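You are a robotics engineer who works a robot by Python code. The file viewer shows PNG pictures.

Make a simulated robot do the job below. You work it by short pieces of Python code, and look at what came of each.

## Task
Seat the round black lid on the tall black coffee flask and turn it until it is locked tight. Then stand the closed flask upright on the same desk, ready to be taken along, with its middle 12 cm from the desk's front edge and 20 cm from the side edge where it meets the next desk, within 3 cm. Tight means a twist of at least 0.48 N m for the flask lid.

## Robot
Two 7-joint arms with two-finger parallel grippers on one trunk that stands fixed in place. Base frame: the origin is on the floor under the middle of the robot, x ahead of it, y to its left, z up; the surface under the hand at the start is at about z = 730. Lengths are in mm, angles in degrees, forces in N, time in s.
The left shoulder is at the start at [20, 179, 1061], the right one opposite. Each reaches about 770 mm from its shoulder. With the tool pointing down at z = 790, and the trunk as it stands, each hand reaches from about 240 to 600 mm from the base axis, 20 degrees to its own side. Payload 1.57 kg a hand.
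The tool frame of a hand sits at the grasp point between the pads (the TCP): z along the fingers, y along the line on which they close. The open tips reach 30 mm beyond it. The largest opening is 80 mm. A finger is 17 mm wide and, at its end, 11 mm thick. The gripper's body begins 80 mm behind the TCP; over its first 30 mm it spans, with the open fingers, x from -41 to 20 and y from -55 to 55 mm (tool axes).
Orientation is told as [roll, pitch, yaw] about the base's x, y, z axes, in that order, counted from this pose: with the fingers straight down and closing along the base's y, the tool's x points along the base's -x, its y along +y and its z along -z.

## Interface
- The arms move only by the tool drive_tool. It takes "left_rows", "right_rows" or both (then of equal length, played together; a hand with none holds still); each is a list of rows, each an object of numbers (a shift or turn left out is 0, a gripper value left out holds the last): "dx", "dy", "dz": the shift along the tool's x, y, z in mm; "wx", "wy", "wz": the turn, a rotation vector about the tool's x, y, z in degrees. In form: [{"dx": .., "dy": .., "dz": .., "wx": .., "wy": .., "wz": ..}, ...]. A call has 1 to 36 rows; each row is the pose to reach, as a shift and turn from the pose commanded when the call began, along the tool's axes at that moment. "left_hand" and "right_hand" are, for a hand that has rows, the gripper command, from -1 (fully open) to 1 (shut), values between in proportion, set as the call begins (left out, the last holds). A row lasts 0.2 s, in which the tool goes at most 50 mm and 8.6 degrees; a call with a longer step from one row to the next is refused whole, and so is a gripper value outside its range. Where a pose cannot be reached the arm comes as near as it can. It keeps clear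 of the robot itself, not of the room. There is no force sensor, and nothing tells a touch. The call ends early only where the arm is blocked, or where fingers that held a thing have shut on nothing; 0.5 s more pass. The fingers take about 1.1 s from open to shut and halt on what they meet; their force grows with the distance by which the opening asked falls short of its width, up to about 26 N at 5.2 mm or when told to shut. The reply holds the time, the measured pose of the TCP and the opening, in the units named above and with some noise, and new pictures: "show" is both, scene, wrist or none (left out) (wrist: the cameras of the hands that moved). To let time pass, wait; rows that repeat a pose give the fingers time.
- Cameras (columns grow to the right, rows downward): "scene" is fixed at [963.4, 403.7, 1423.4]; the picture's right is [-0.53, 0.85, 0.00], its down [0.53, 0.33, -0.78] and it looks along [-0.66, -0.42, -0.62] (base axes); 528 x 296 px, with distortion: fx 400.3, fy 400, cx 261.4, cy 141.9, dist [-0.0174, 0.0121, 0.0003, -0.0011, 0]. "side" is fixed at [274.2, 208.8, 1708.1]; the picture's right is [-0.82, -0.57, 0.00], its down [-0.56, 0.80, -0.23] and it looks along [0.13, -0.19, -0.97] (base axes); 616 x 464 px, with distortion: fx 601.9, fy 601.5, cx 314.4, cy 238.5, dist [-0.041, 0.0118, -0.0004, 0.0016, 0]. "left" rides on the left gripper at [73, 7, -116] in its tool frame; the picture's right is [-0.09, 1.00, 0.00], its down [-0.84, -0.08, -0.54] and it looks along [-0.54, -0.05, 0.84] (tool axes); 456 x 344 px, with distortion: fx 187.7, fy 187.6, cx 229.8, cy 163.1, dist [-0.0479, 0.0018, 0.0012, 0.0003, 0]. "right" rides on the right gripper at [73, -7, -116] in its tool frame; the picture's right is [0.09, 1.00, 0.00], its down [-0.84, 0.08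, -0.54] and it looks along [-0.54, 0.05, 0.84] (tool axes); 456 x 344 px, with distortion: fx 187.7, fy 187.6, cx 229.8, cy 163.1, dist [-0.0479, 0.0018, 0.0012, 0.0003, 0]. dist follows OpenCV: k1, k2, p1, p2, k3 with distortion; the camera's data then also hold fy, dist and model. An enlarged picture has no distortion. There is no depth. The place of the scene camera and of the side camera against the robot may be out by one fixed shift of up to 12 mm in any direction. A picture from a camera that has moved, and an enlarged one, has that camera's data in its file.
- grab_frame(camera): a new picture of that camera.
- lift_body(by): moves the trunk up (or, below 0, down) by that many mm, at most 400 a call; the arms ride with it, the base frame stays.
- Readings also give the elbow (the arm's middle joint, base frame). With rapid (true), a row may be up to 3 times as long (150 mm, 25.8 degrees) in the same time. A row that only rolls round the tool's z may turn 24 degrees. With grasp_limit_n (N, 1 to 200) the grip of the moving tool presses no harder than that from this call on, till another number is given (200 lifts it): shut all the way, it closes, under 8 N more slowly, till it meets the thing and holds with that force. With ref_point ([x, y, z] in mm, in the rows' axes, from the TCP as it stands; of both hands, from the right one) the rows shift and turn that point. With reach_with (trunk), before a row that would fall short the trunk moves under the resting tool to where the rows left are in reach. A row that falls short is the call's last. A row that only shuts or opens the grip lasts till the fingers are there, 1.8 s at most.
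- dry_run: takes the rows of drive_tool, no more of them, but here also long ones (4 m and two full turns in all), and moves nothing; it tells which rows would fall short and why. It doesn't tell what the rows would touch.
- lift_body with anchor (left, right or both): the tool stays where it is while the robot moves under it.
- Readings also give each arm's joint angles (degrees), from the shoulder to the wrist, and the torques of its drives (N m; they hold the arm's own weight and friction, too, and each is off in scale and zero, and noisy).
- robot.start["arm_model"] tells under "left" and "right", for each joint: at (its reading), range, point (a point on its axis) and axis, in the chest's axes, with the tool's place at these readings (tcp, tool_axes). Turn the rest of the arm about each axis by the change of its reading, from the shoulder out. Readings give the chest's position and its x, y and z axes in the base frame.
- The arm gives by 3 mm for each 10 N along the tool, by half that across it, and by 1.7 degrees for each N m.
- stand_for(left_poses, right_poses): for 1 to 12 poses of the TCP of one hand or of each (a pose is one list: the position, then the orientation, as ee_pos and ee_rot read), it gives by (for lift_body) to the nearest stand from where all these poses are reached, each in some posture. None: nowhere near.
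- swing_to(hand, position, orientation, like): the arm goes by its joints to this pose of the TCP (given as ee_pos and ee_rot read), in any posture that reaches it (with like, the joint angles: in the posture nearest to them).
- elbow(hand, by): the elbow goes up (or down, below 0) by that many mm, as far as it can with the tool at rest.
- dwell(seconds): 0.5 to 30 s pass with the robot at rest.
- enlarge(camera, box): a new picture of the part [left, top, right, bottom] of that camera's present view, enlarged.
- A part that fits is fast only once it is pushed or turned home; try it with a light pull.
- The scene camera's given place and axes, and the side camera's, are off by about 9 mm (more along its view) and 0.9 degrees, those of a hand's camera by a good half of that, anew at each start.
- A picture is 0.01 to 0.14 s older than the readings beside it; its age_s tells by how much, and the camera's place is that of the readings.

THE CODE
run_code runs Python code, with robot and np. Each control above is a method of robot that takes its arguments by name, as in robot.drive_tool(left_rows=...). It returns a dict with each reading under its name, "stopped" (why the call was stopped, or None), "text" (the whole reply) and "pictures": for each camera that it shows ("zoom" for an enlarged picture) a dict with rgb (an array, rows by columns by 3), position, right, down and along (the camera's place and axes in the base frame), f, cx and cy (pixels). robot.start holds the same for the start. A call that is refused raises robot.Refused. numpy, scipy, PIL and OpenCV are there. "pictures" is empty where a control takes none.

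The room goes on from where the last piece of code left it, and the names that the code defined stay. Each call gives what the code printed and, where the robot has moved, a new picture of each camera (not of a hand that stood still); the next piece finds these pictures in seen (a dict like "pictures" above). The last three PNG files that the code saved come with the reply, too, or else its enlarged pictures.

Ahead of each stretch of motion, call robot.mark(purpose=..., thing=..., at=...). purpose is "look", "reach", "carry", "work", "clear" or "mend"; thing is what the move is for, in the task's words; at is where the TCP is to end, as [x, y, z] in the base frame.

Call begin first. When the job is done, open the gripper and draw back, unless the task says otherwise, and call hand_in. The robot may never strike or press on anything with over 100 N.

Request:
begin()

```text
The code runs in /workdir/runs/start0.
time_s: 0.0
left_ee_pos: [364.9, 309.9, 1097.2]
left_ee_rot: [0.1, -0.1, 0.0]
left_finger_gap: 80.0
left_joint angles: [-17.4, 134.5, 30.1, 87.7, 131.9, -96.3, 18.9]
left_joint torques: [7.1, 7.16, 4.27, -3.09, -0.04, 0.05, -0.02]
left_elbow: [104.9, 377.1, 1256.4]
right_ee_pos: [454.4, -92.9, 1016.5]
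right_ee_rot: [0.1, 0.0, -0.1]
right_finger_gap: 79.8
right_joint angles: [100.3, 25.0, -72.4, 77.6, -85.0, 113.3, -124.8]
right_joint torques: [14.85, 0.0, 4.51, -0.61, 0.08, 0.12, 0.2]
right_elbow: [287.2, -277.2, 1120.2]
trunk travel left (down, up): [-114.0, 456.0]
chest position: [-0.2, -0.4, 1059.9]
chest axes: [[1.0, -0.0002, 0.0], [0.0002, 1.0, 0.0], [0.0, 0.0, 1.0]]
at 0 s; pictures: scene, right, left, side
```

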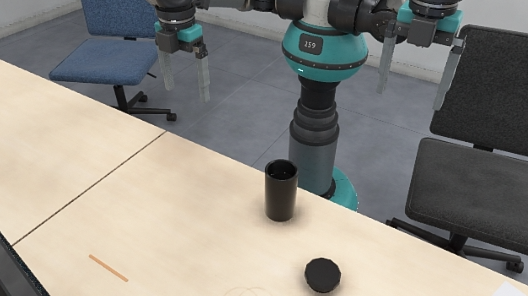

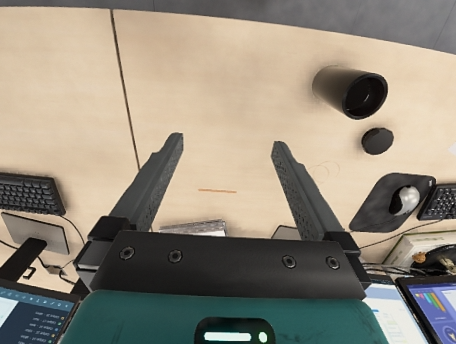

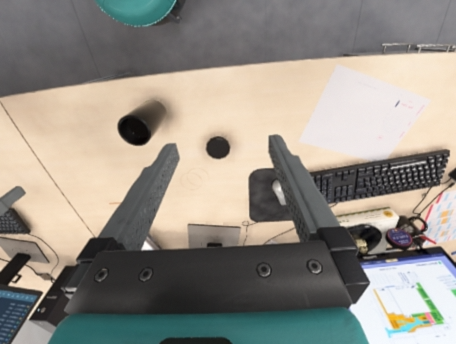

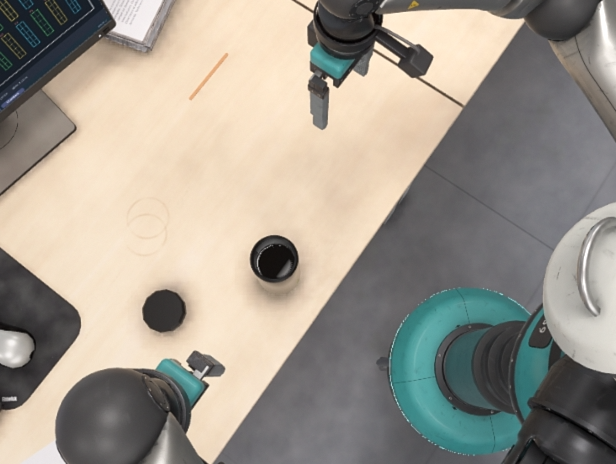

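```python
import json
from PIL import Image
print(robot.start.keys())
print(robot.start["arm_model"])
for k,p in robot.start["pictures"].items():
    print(k,{a:(b if a!='rgb' else b.shape) for a,b in p.items()})
Z={}
Z['a']=robot.enlarge(camera="scene",box=[245,145,365,296])
Z['b']=robot.enlarge(camera="side",box=[130,220,310,350])
Z['c']=robot.enlarge(camera="right",box=[300,50,410,165])
for k in Z:
    p=Z[k]['pictures']
    for kk in p: print(kk,{a:(b if a!='rgb' else b.shape) for a,b in p[kk].items()})
```

```text
dict_keys(['stopped', 'text', 'time_s', 'left_ee_pos', 'left_ee_rot', 'left_finger_gap', 'left_joint angles', 'left_joint torques', 'left_elbow', 'right_ee_pos', 'right_ee_rot', 'right_finger_gap', 'right_joint angles', 'right_joint torques', 'right_elbow', 'trunk travel left (down, up)', 'chest position', 'chest axes', 'pictures', 'arm_model'])
{'left': {'at': [-17.38, 134.47, 30.08, 87.73, 131.94, -96.25, 18.95], 'range': [[-66.0, 170.0], [-23.0, 147.0], [-147.0, 147.0], [2.0, 144.0], [-164.0, 164.0], [-115.0, 115.0], [-172.0, 172.0]], 'point': [[20.0, 113.2, 0.0], [20.0, 179.2, 0.0], [38.3, 241.6, 58.4], [107.3, 377.1, 197.0], [193.1, 369.9, 225.2], [364.9, 311.0, 245.2], [365.0, 311.0, 190.2]], 'axis': [[0.0, -1.0, 0.0], [0.9543, 0.0, -0.2987], [-0.2092, -0.7137, -0.6685], [0.2938, 0.6062, -0.7391], [-0.9402, 0.3226, -0.1092], [-0.3245, -0.9459, -0.0004], [-0.0004, -0.0003, 1.0]], 'slides': [False, False, False, False, False, False, False], 'tcp': [365.0, 311.0, 35.2], 'tool_axes': [[-1.0, -0.0003, -0.0004], [-0.0003, 1.0, 0.0003], [0.0004, 0.0003, -1.0]]}, 'right': {'at': [100.31, 24.98, -72.39, 77.62, -85.04, 113.28, -124.78], 'range': [[-66.0, 170.0], [-23.0, 147.0], [-147.0, 147.0], [2.0, 144.0], [-164.0, 164.0], [-115.0, 115.0], [-172.0, 172.0]],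 'point': [[20.0, -113.2, 0.0], [20.0, -179.2, 0.0], [97.9, -216.1, 14.2], [289.4, -277.7, 57.7], [357.1, -229.8, 94.0], [453.1, -92.1, 166.4], [453.1, -92.1, 111.4]], 'axis': [[0.0, -1.0, 0.0], [0.179, 0.0, -0.9838], [0.8918, -0.4223, 0.1623], [-0.2963, -0.2742, 0.9149], [0.525, 0.7534, 0.3959], [-0.8205, 0.5717, 0.0], [0.0004, 0.0006, -1.0]], 'slides': [False, False, False, False, False, False, False], 'tcp': [453.2, -92.0, -43.6], 'tool_axes': [[-1.0, 0.0016, -0.0004], [0.0016, 1.0, 0.0006], [0.0004, 0.0006, -1.0]]}}
scene {'position': array([ 963.4,  403.7, 1423.4]), 'right': array([-0.5322,  0.8466,  0.    ]), 'down': array([ 0.5285,  0.3322, -0.7813]), 'along': array([-0.6614, -0.4158, -0.6242]), 'f': 400.3, 'cx': 261.4, 'cy': 141.9, 'fy': 400.0, 'dist': array([-0.0174,  0.0121,  0.0003, -0.0011,  0.    ]), 'model': 'radial', 'age_s': 0.097, 'rgb': (296, 528, 3)}
right {'position': array([ 380.6,  -98.3, 1132.2]), 'right': array([-9.070e-02,  9.959e-01, -7.000e-04]), 'down': array([0.8362, 0.0765, 0.5431]), 'along': array([ 0.5409,  0.0487, -0.8397]), 'f': 187.7, 'cx': 229.8, 'cy': 163.1, 'fy': 187.6, 'dist': array([-0.0479,  0.0018,  0.0012,  0.0003,  0.    ]), 'model': 'radial', 'age_s': 0.038, 'rgb': (344, 456, 3)}
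left {'position': array([ 290.4,  317.9, 1212.5]), 'right': array([ 9.050e-02,  9.959e-01, -3.000e-04]), 'down': array([ 0.8364, -0.0759,  0.5428]), 'along': array([ 0.5406, -0.0494, -0.8399]), 'f': 187.7, 'cx': 229.8, 'cy': 163.1, 'fy': 187.6, 'dist': array([-0.0479,  0.0018,  0.0012,  0.0003,  0.    ]), 'model': 'radial', 'age_s': 0.045, 'rgb': (344, 456, 3)}
side {'position': array([ 274.2,  208.8, 1708.1]), 'right': array([-0.8185, -0.5745,  0.    ]), 'down': array([-0.5589,  0.7962, -0.2319]), 'along': array([ 0.1332, -0.1898, -0.9727]), 'f': 601.9, 'cx': 314.4, 'cy': 238.5, 'fy': 601.5, 'dist': array([-0.041 ,  0.0118, -0.0004,  0.0016,  0.    ]), 'model': 'radial', 'age_s': 0.077, 'rgb': (464, 616, 3)}
zoom {'position': array([ 963.4,  403.7, 1423.4]), 'right': array([-0.5322,  0.8466,  0.    ]), 'down': array([ 0.5285,  0.3322, -0.7813]), 'along': array([-0.6614, -0.4158, -0.6242]), 'f': 782.3, 'cx': 178.3, 'cy': -6.2, 'age_s': 0.097, 'rgb': (296, 528, 3)}
zoom {'position': array([ 274.2,  208.8, 1708.1]), 'right': array([-0.8185, -0.5745,  0.    ]), 'down': array([-0.5589,  0.7962, -0.2319]), 'along': array([ 0.1332, -0.1898, -0.9727]), 'f': 2045.3, 'cx': 630.8, 'cy': 71.7, 'age_s': 0.077, 'rgb': (462, 616, 3)}
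zoom {'position': array([ 380.6,  -98.3, 1132.2]), 'right': array([-9.070e-02,  9.959e-01, -7.000e-04]), 'down': array([0.8362, 0.0765, 0.5431]), 'along': array([ 0.5409,  0.0487, -0.8397]), 'f': 526.6, 'cx': -142.4, 'cy': 341.5, 'age_s': 0.038, 'rgb': (347, 456, 3)}
at 0 s; pictures: 002_zoom.png, 003_zoom.png, 004_zoom.png
```

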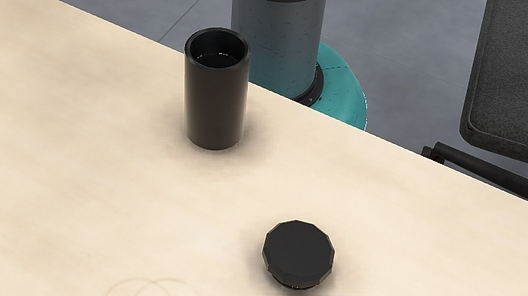

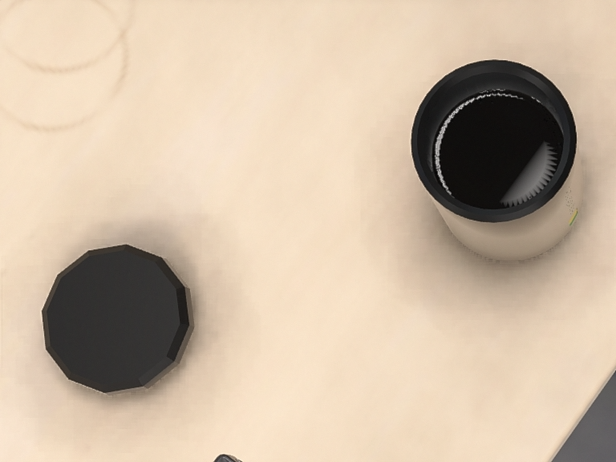

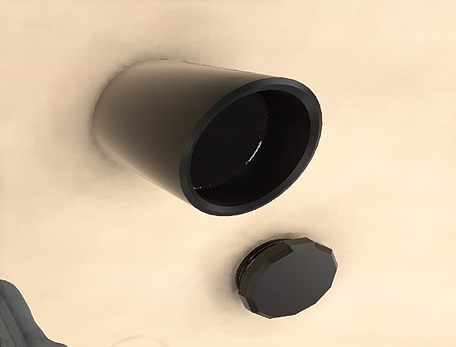

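```python
def zoom(cam,box,name=None):
    r=robot.enlarge(camera=cam,box=box); p=r['pictures']['zoom']
    if name: Z[name]=p
    return p
def save(p,name,gamma=1.0,scale=1):
    a=p['rgb'] if isinstance(p,dict) else p
    a=(255*(a/255.)**gamma).astype(np.uint8)
    im=Image.fromarray(a)
    if scale!=1: im=im.resize((int(im.width*scale),int(im.height*scale)),Image.LANCZOS)
    im.save(name)
p=zoom("scene",[283,251,363,296],'sc_lid'); save(p,'a.png',0.55,2)
p=zoom("scene",[225,155,345,225],'sc_fl'); save(p,'b.png',0.55,2)
p=zoom("right",[345,115,415,167],'r_lid'); save(p,'c.png',0.55,2)
```

```text
at 0 s; pictures: a.png, b.png, c.png
```

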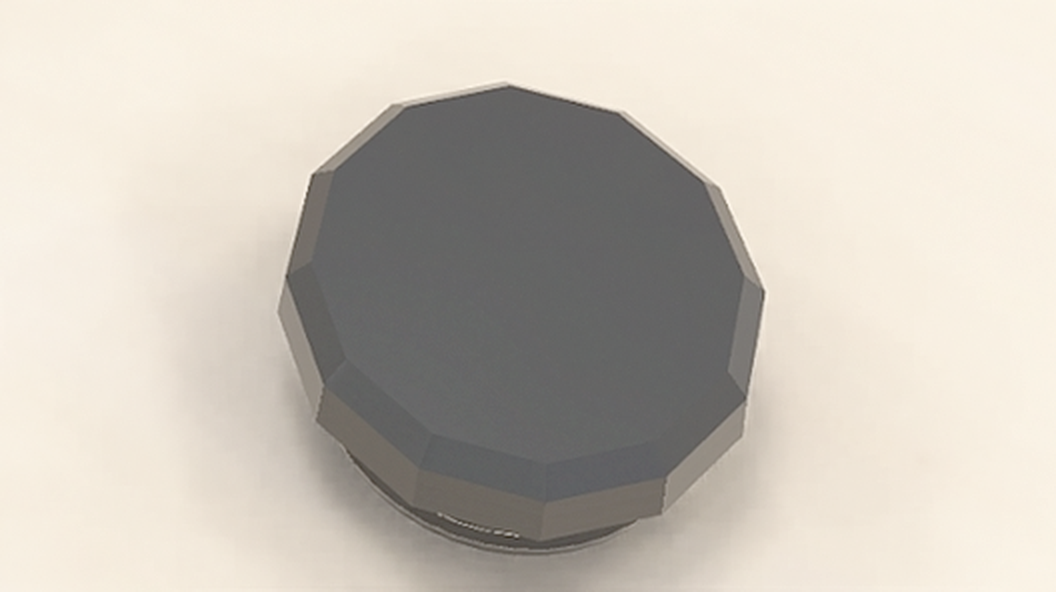

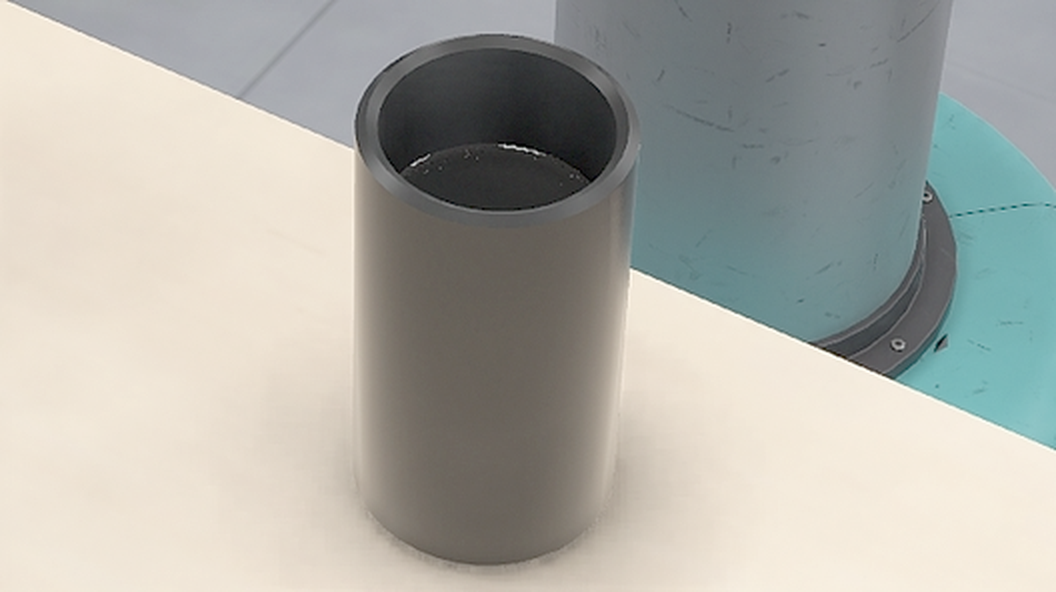

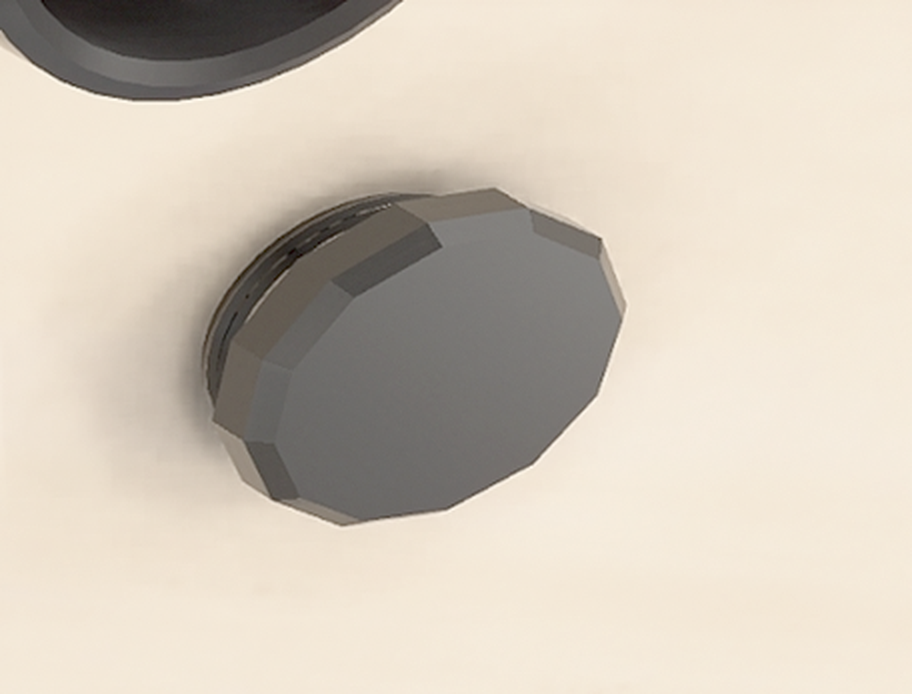

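```python
p=zoom("side",[124,281,204,341],'sd_lid'); save(p,'a.png',0.55,1.5)
p=zoom("left",[188,124,248,170],'l_lid'); save(p,'b.png',0.55,2)
p=zoom("left",[100,90,185,154],'l_fl'); save(p,'c.png',0.55,2)
```

```text
at 0 s; pictures: a.png, b.png, c.png
```

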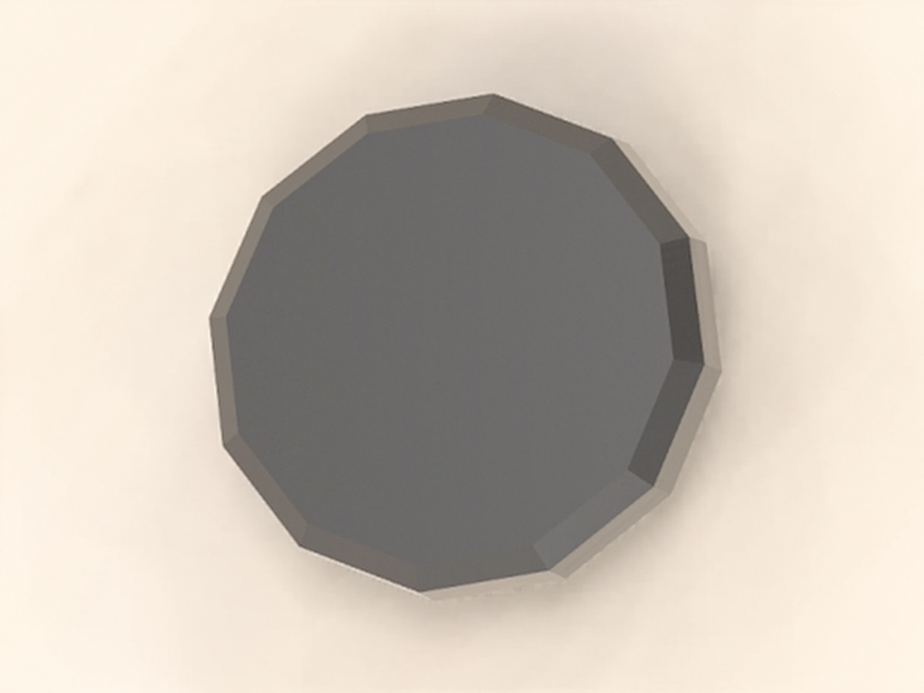

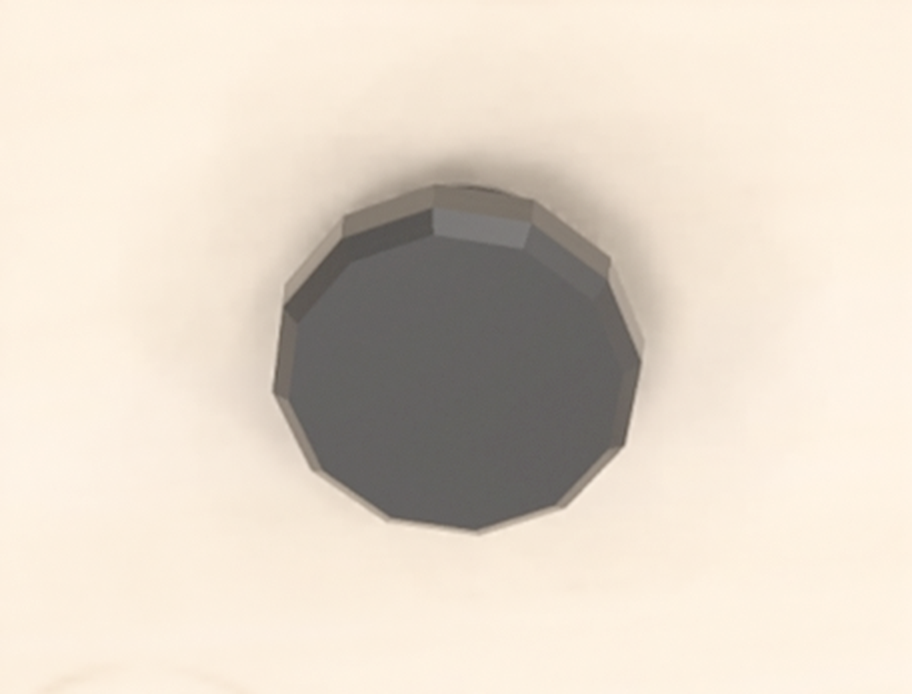

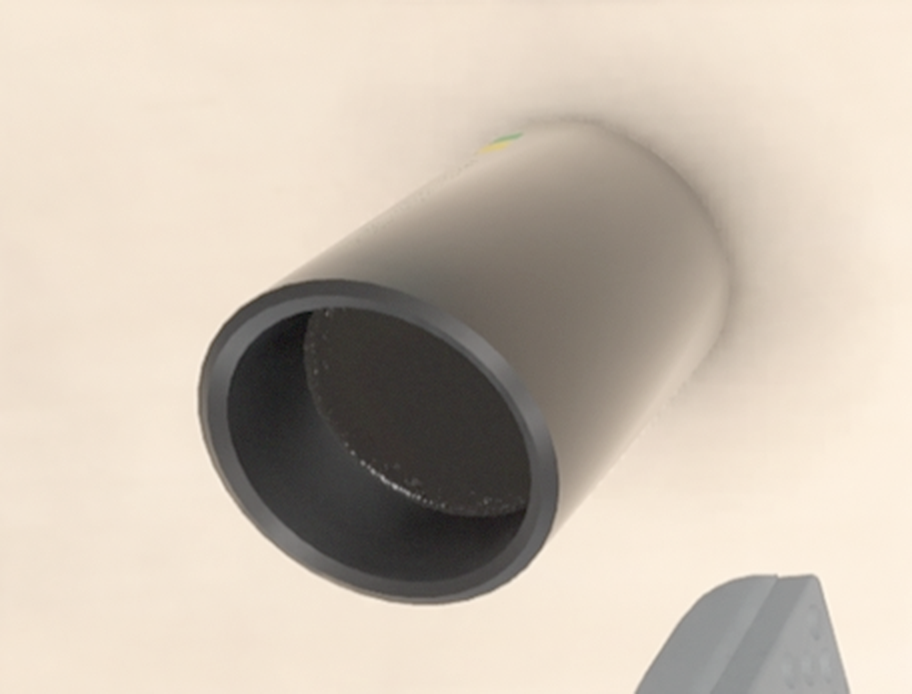

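```python
p=zoom("side",[224,226,324,301],'sd_fl'); save(p,'a.png',0.55,1.5)
p=zoom("right",[305,58,397,127],'r_fl'); save(p,'b.png',0.55,2)
p=zoom("side",[280,0,500,165],'sd_seam'); save(p,'c.png',0.8,1.5)
```

```text
at 0 s; pictures: a.png, b.png, c.png
```

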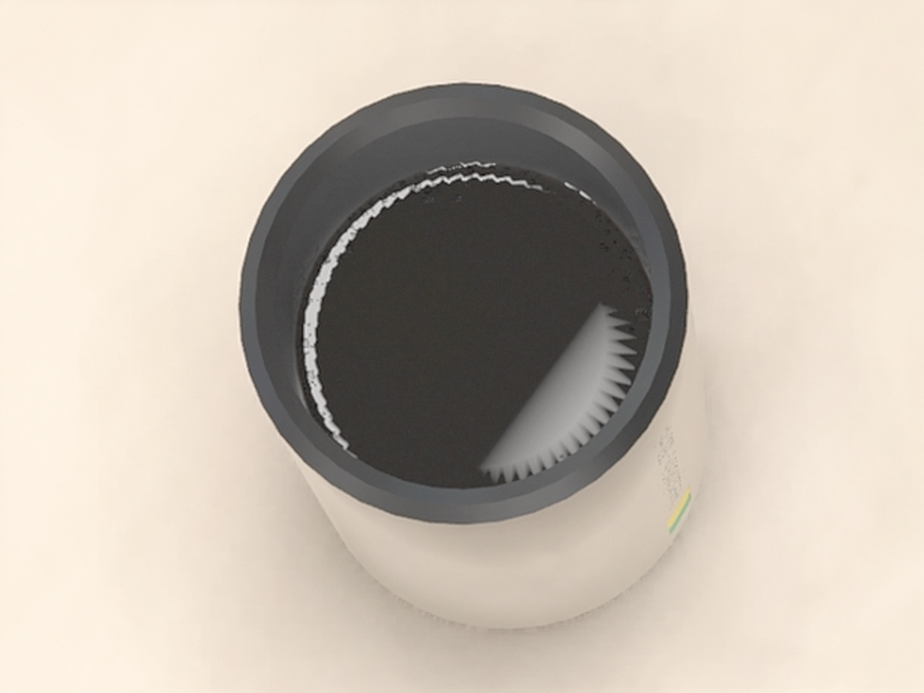

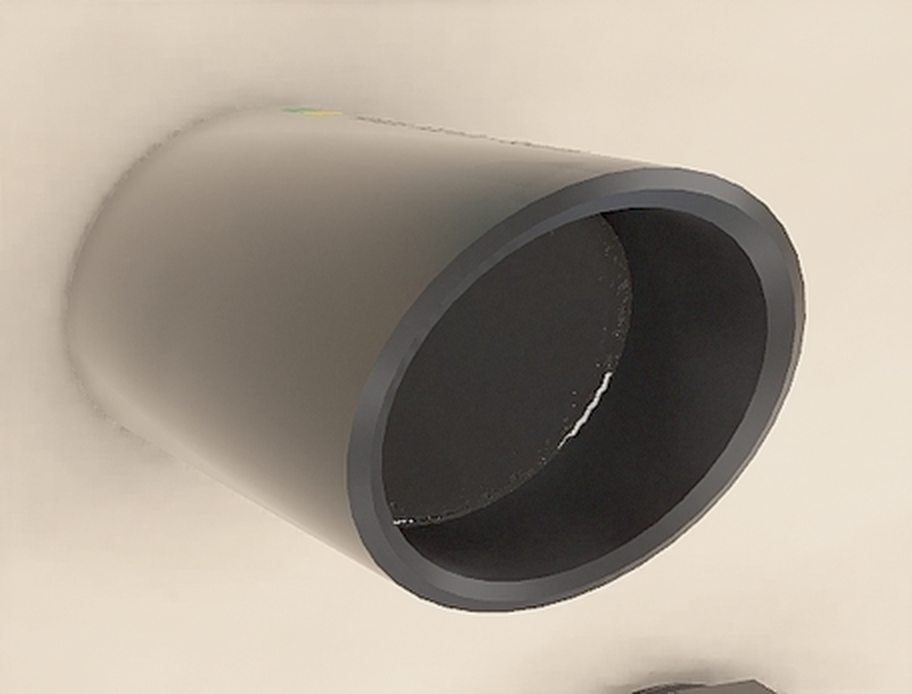

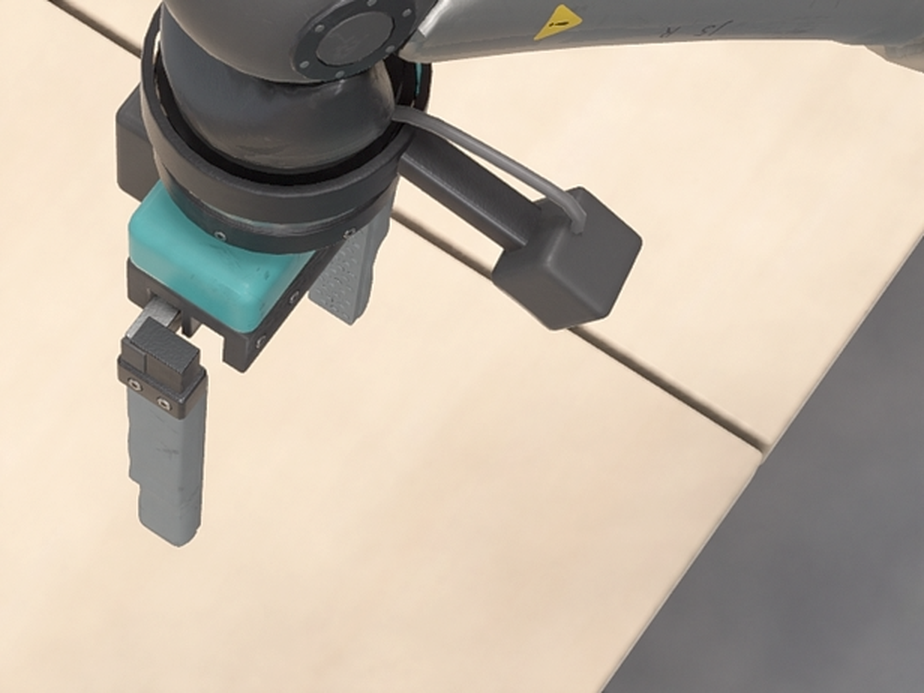

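```python
import cv2
from scipy.spatial.transform import Rotation as Rot
from scipy.optimize import least_squares
def camR(p): return np.array([p['right'],p['down'],p['along']]).T
def ray(p,u,v,s=1):
    u=(u+0.5)/s-0.5; v=(v+0.5)/s-0.5
    if 'dist' in p:
        K=np.array([[p['f'],0,p['cx']],[0,p['fy'],p['cy']],[0,0,1]])
        x,y=cv2.undistortPoints(np.array([[[u,v]]],float),K,np.array(p['dist']))[0,0]
    else: x=(u-p['cx'])/p['f']; y=(v-p['cy'])/p['f']
    d=camR(p)@np.array([x,y,1]); return np.array(p['position'],float),d/np.linalg.norm(d)
def onz(p,u,v,z,s=1):
    o,d=ray(p,u,v,s); return o+d*(z-o[2])/d[2]
def tri(rs):
    A=np.zeros((3,3));b=np.zeros(3)
    for o,d in rs:
        M=np.eye(3)-np.outer(d,d);A+=M;b+=M@o
    X=np.linalg.solve(A,b)
    return X,[round(float(np.linalg.norm(np.cross(X-o,d))),1) for o,d in rs]
np.set_printoptions(precision=2,suppress=True,linewidth=150)
S=robot.start['pictures']
print('lid top',tri([ray(Z['sc_lid'],528,272,2),ray(Z['sd_lid'],450,338,1.5),ray(Z['l_lid'],458,383,2),ray(Z['r_lid'],450,378,2)]))
print('flask top',tri([ray(Z['sc_fl'],497,130,2),ray(Z['sd_fl'],464,303,1.5),ray(Z['l_fl'],378,442,2),ray(Z['r_fl'],577,390,2)]))
print('corner',tri([ray(Z['sd_seam'],765,455,1.5),ray(S['scene'],166,131),ray(S['right'],111,9)]))
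print('corner', onz(Z['sd_seam'],765,455,730,1.5),onz(S['scene'],166,131,730),onz(S['right'],111,9,730))
print('seam', onz(Z['sd_seam'],55,0,730,1.5),onz(S['scene'],14,244,730),onz(S['right'],138,170,730))
print('edge', onz(S['side'],216,463,730),onz(S['side'],525,22,730),onz(S['scene'],527,284,730),onz(S['scene'],0,60,730),onz(S['right'],455,54,730),onz(S['left'],0,96,730),onz(S['left'],455,53,730))
```

```text
lid top (array([533.42, 262.97, 758.73]), [7.3, 5.7, 0.9, 2.1])
flask top (array([421.85, 105.88, 854.92]), [5.7, 5.3, 1.2, 2.5])
corner (array([ 334.34, -317.09,  730.79]), [10.0, 1.8, 10.1])
corner [ 329.47 -327.25  730.  ] [ 332.02 -317.05  730.  ] [ 341.22 -308.85  730.  ]
seam [ 703.93 -332.68  730.  ] [ 798.42 -316.    730.  ] [ 683.33 -315.03  730.  ]
edge [327.76 397.44 730.  ] [ 326.54 -541.    730.  ] [327.74 610.41 730.  ] [  332.87 -1150.66   730.  ] [340.03 347.55 730.  ] [ 330.89 -303.88  730.  ] [336.74 852.09 730.  ]
at 0 s; pictures: none, as the robot has not moved
```

```python
def tile(ps,name,gamma=0.9,cols=2):
    W=max(p['rgb'].shape[1] for p in ps);H=max(p['rgb'].shape[0] for p in ps)
    rows=(len(ps)+cols-1)//cols
    a=np.zeros((H*rows,W*cols,3),np.uint8)
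    for i,p in enumerate(ps):
        r=p['rgb'];y=(i//cols)*H;x=(i%cols)*W
        a[y:y+r.shape[0],x:x+r.shape[1]]=r
    save(a,name,gamma); print(name,W,H)
tile([zoom("scene",[70,245,150,291],'sc_st'),zoom("side",[165,44,255,111],'sd_st'),zoom("right",[185,166,251,216],'r_st'),zoom("left",[90,180,150,225],'l_st')],'a.png')
tile([zoom("scene",[126,109,206,154],'sc_co'),zoom("side",[420,72,510,139],'sd_co'),zoom("right",[80,0,146,50],'r_co'),zoom("left",[0,80,60,125],'l_co')],'b.png')
tile([zoom("scene",[208,251,288,296],'sc_ri'),zoom("side",[103,192,193,259],'sd_ri'),zoom("right",[295,145,361,195],'r_ri'),zoom("left",[165,156,225,201],'l_ri')],'c.png',2.0)
```

```text
a.png 616 462
b.png 616 462
c.png 616 462
at 0 s; pictures: a.png, b.png, c.png
```

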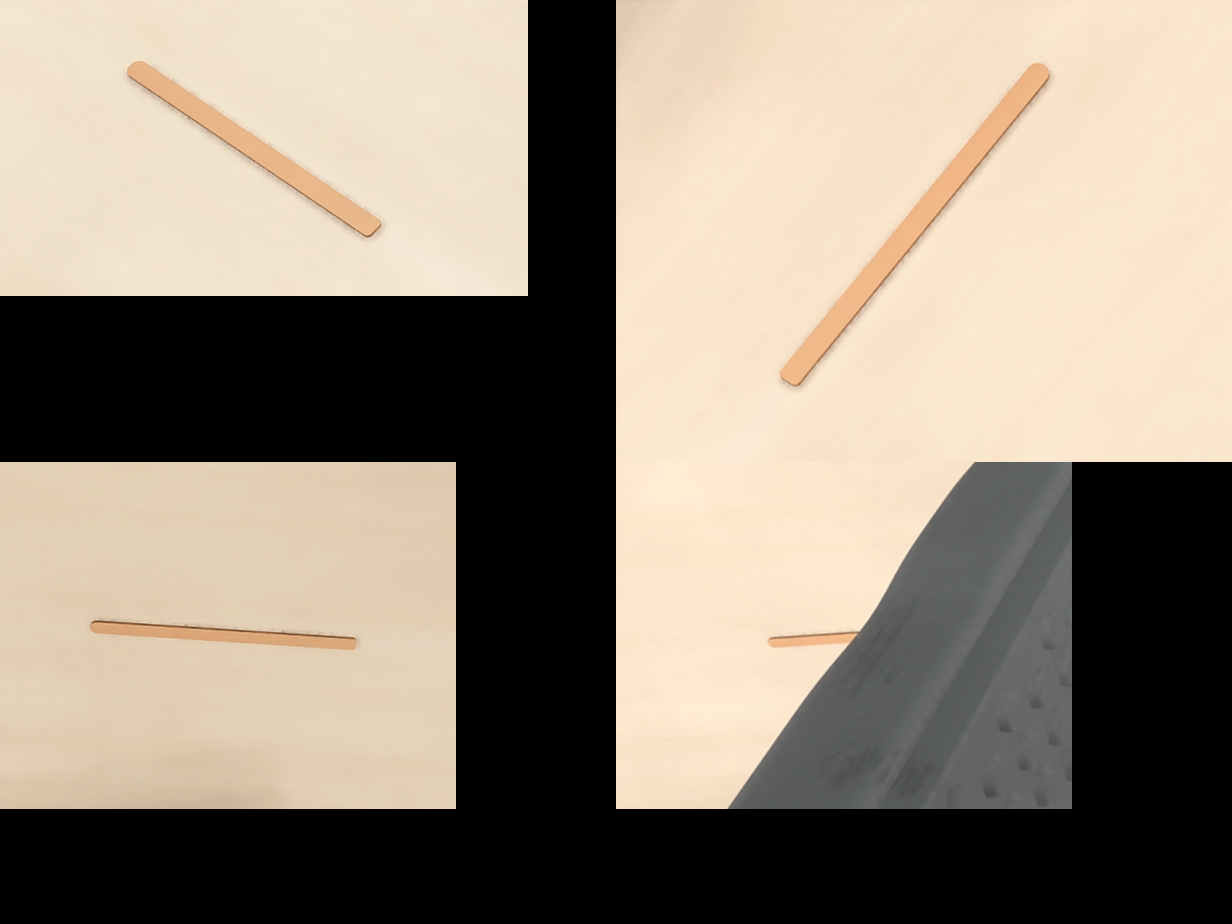

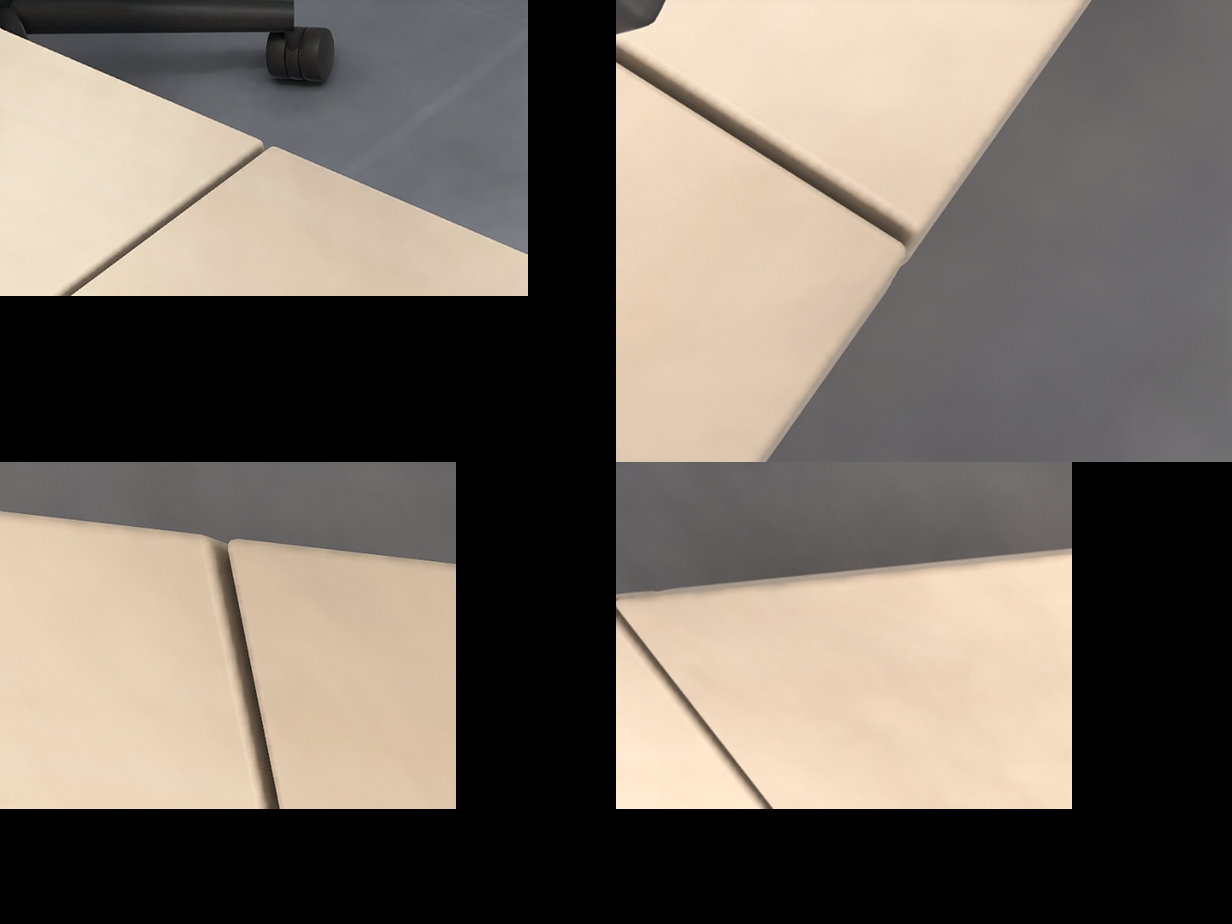

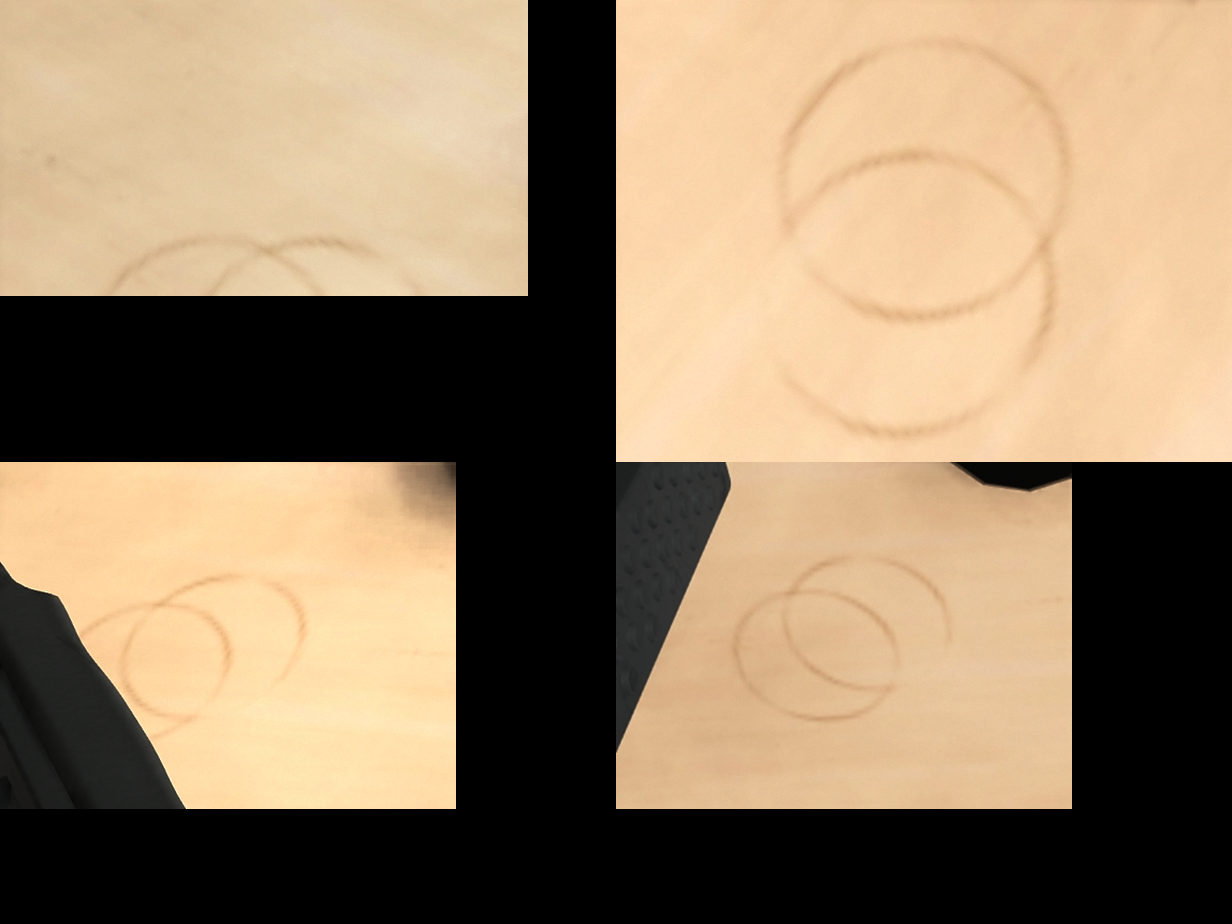

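```python
tile([zoom("scene",[148,65,228,111],'sc_rf'),zoom("side",[295,62,385,135],'sd_rf'),zoom("scene",[368,70,452,117],'sc_lf'),zoom("left",[0,175,60,220],'l_rf')],'a.png',0.8)
tile([zoom("left",[140,130,200,175],'l_f1'),zoom("left",[250,122,310,167],'l_f2'),zoom("right",[145,120,205,165],'r_f1'),zoom("right",[252,128,312,173],'r_f2')],'b.png',0.7)
p=zoom("left",[60,100,400,344],'l_hand');save(p,'c.png',0.7,2)
```

```text
a.png 616 462
b.png 456 347
at 0 s; pictures: a.png, b.png, c.png
```

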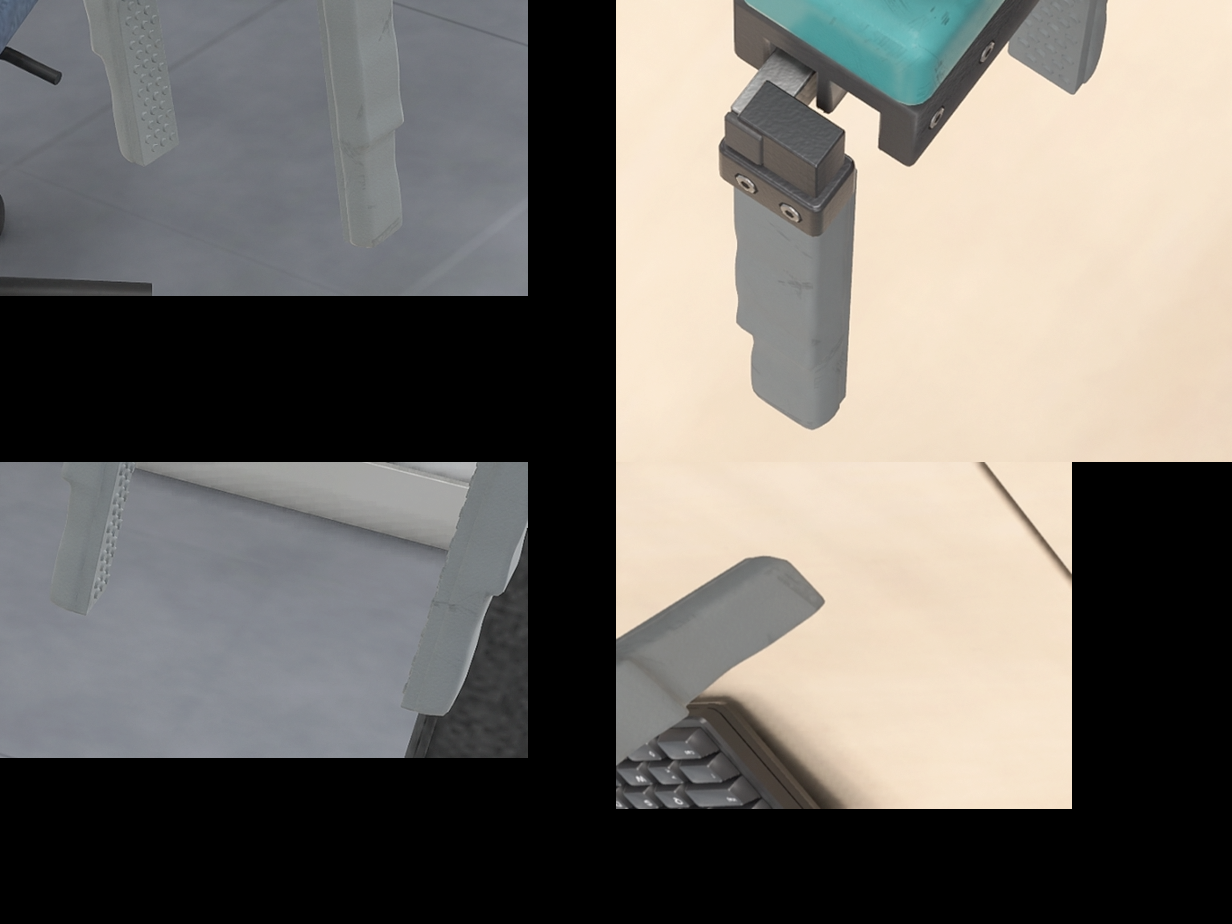

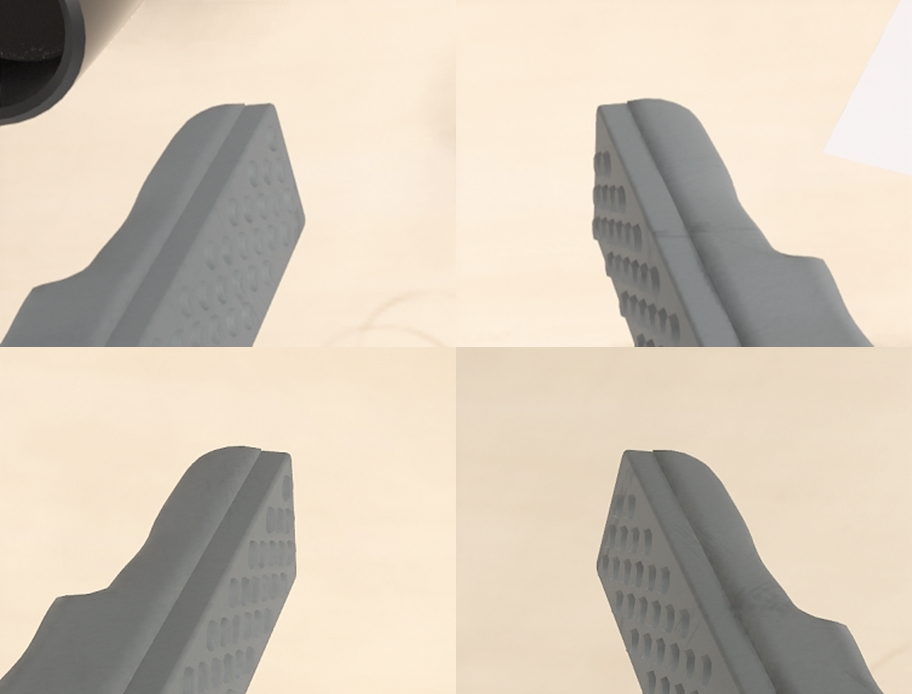

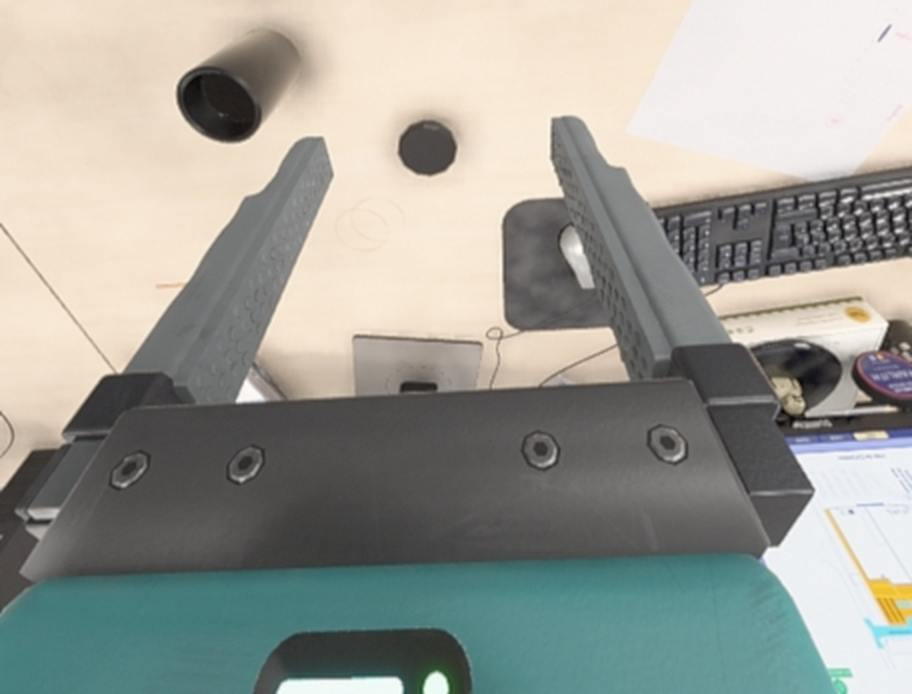

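```python
p=zoom("right",[60,100,400,344],'r_hand');save(p,'c.png',0.7,2)
```

```text
at 0 s; pictures: c.png
```

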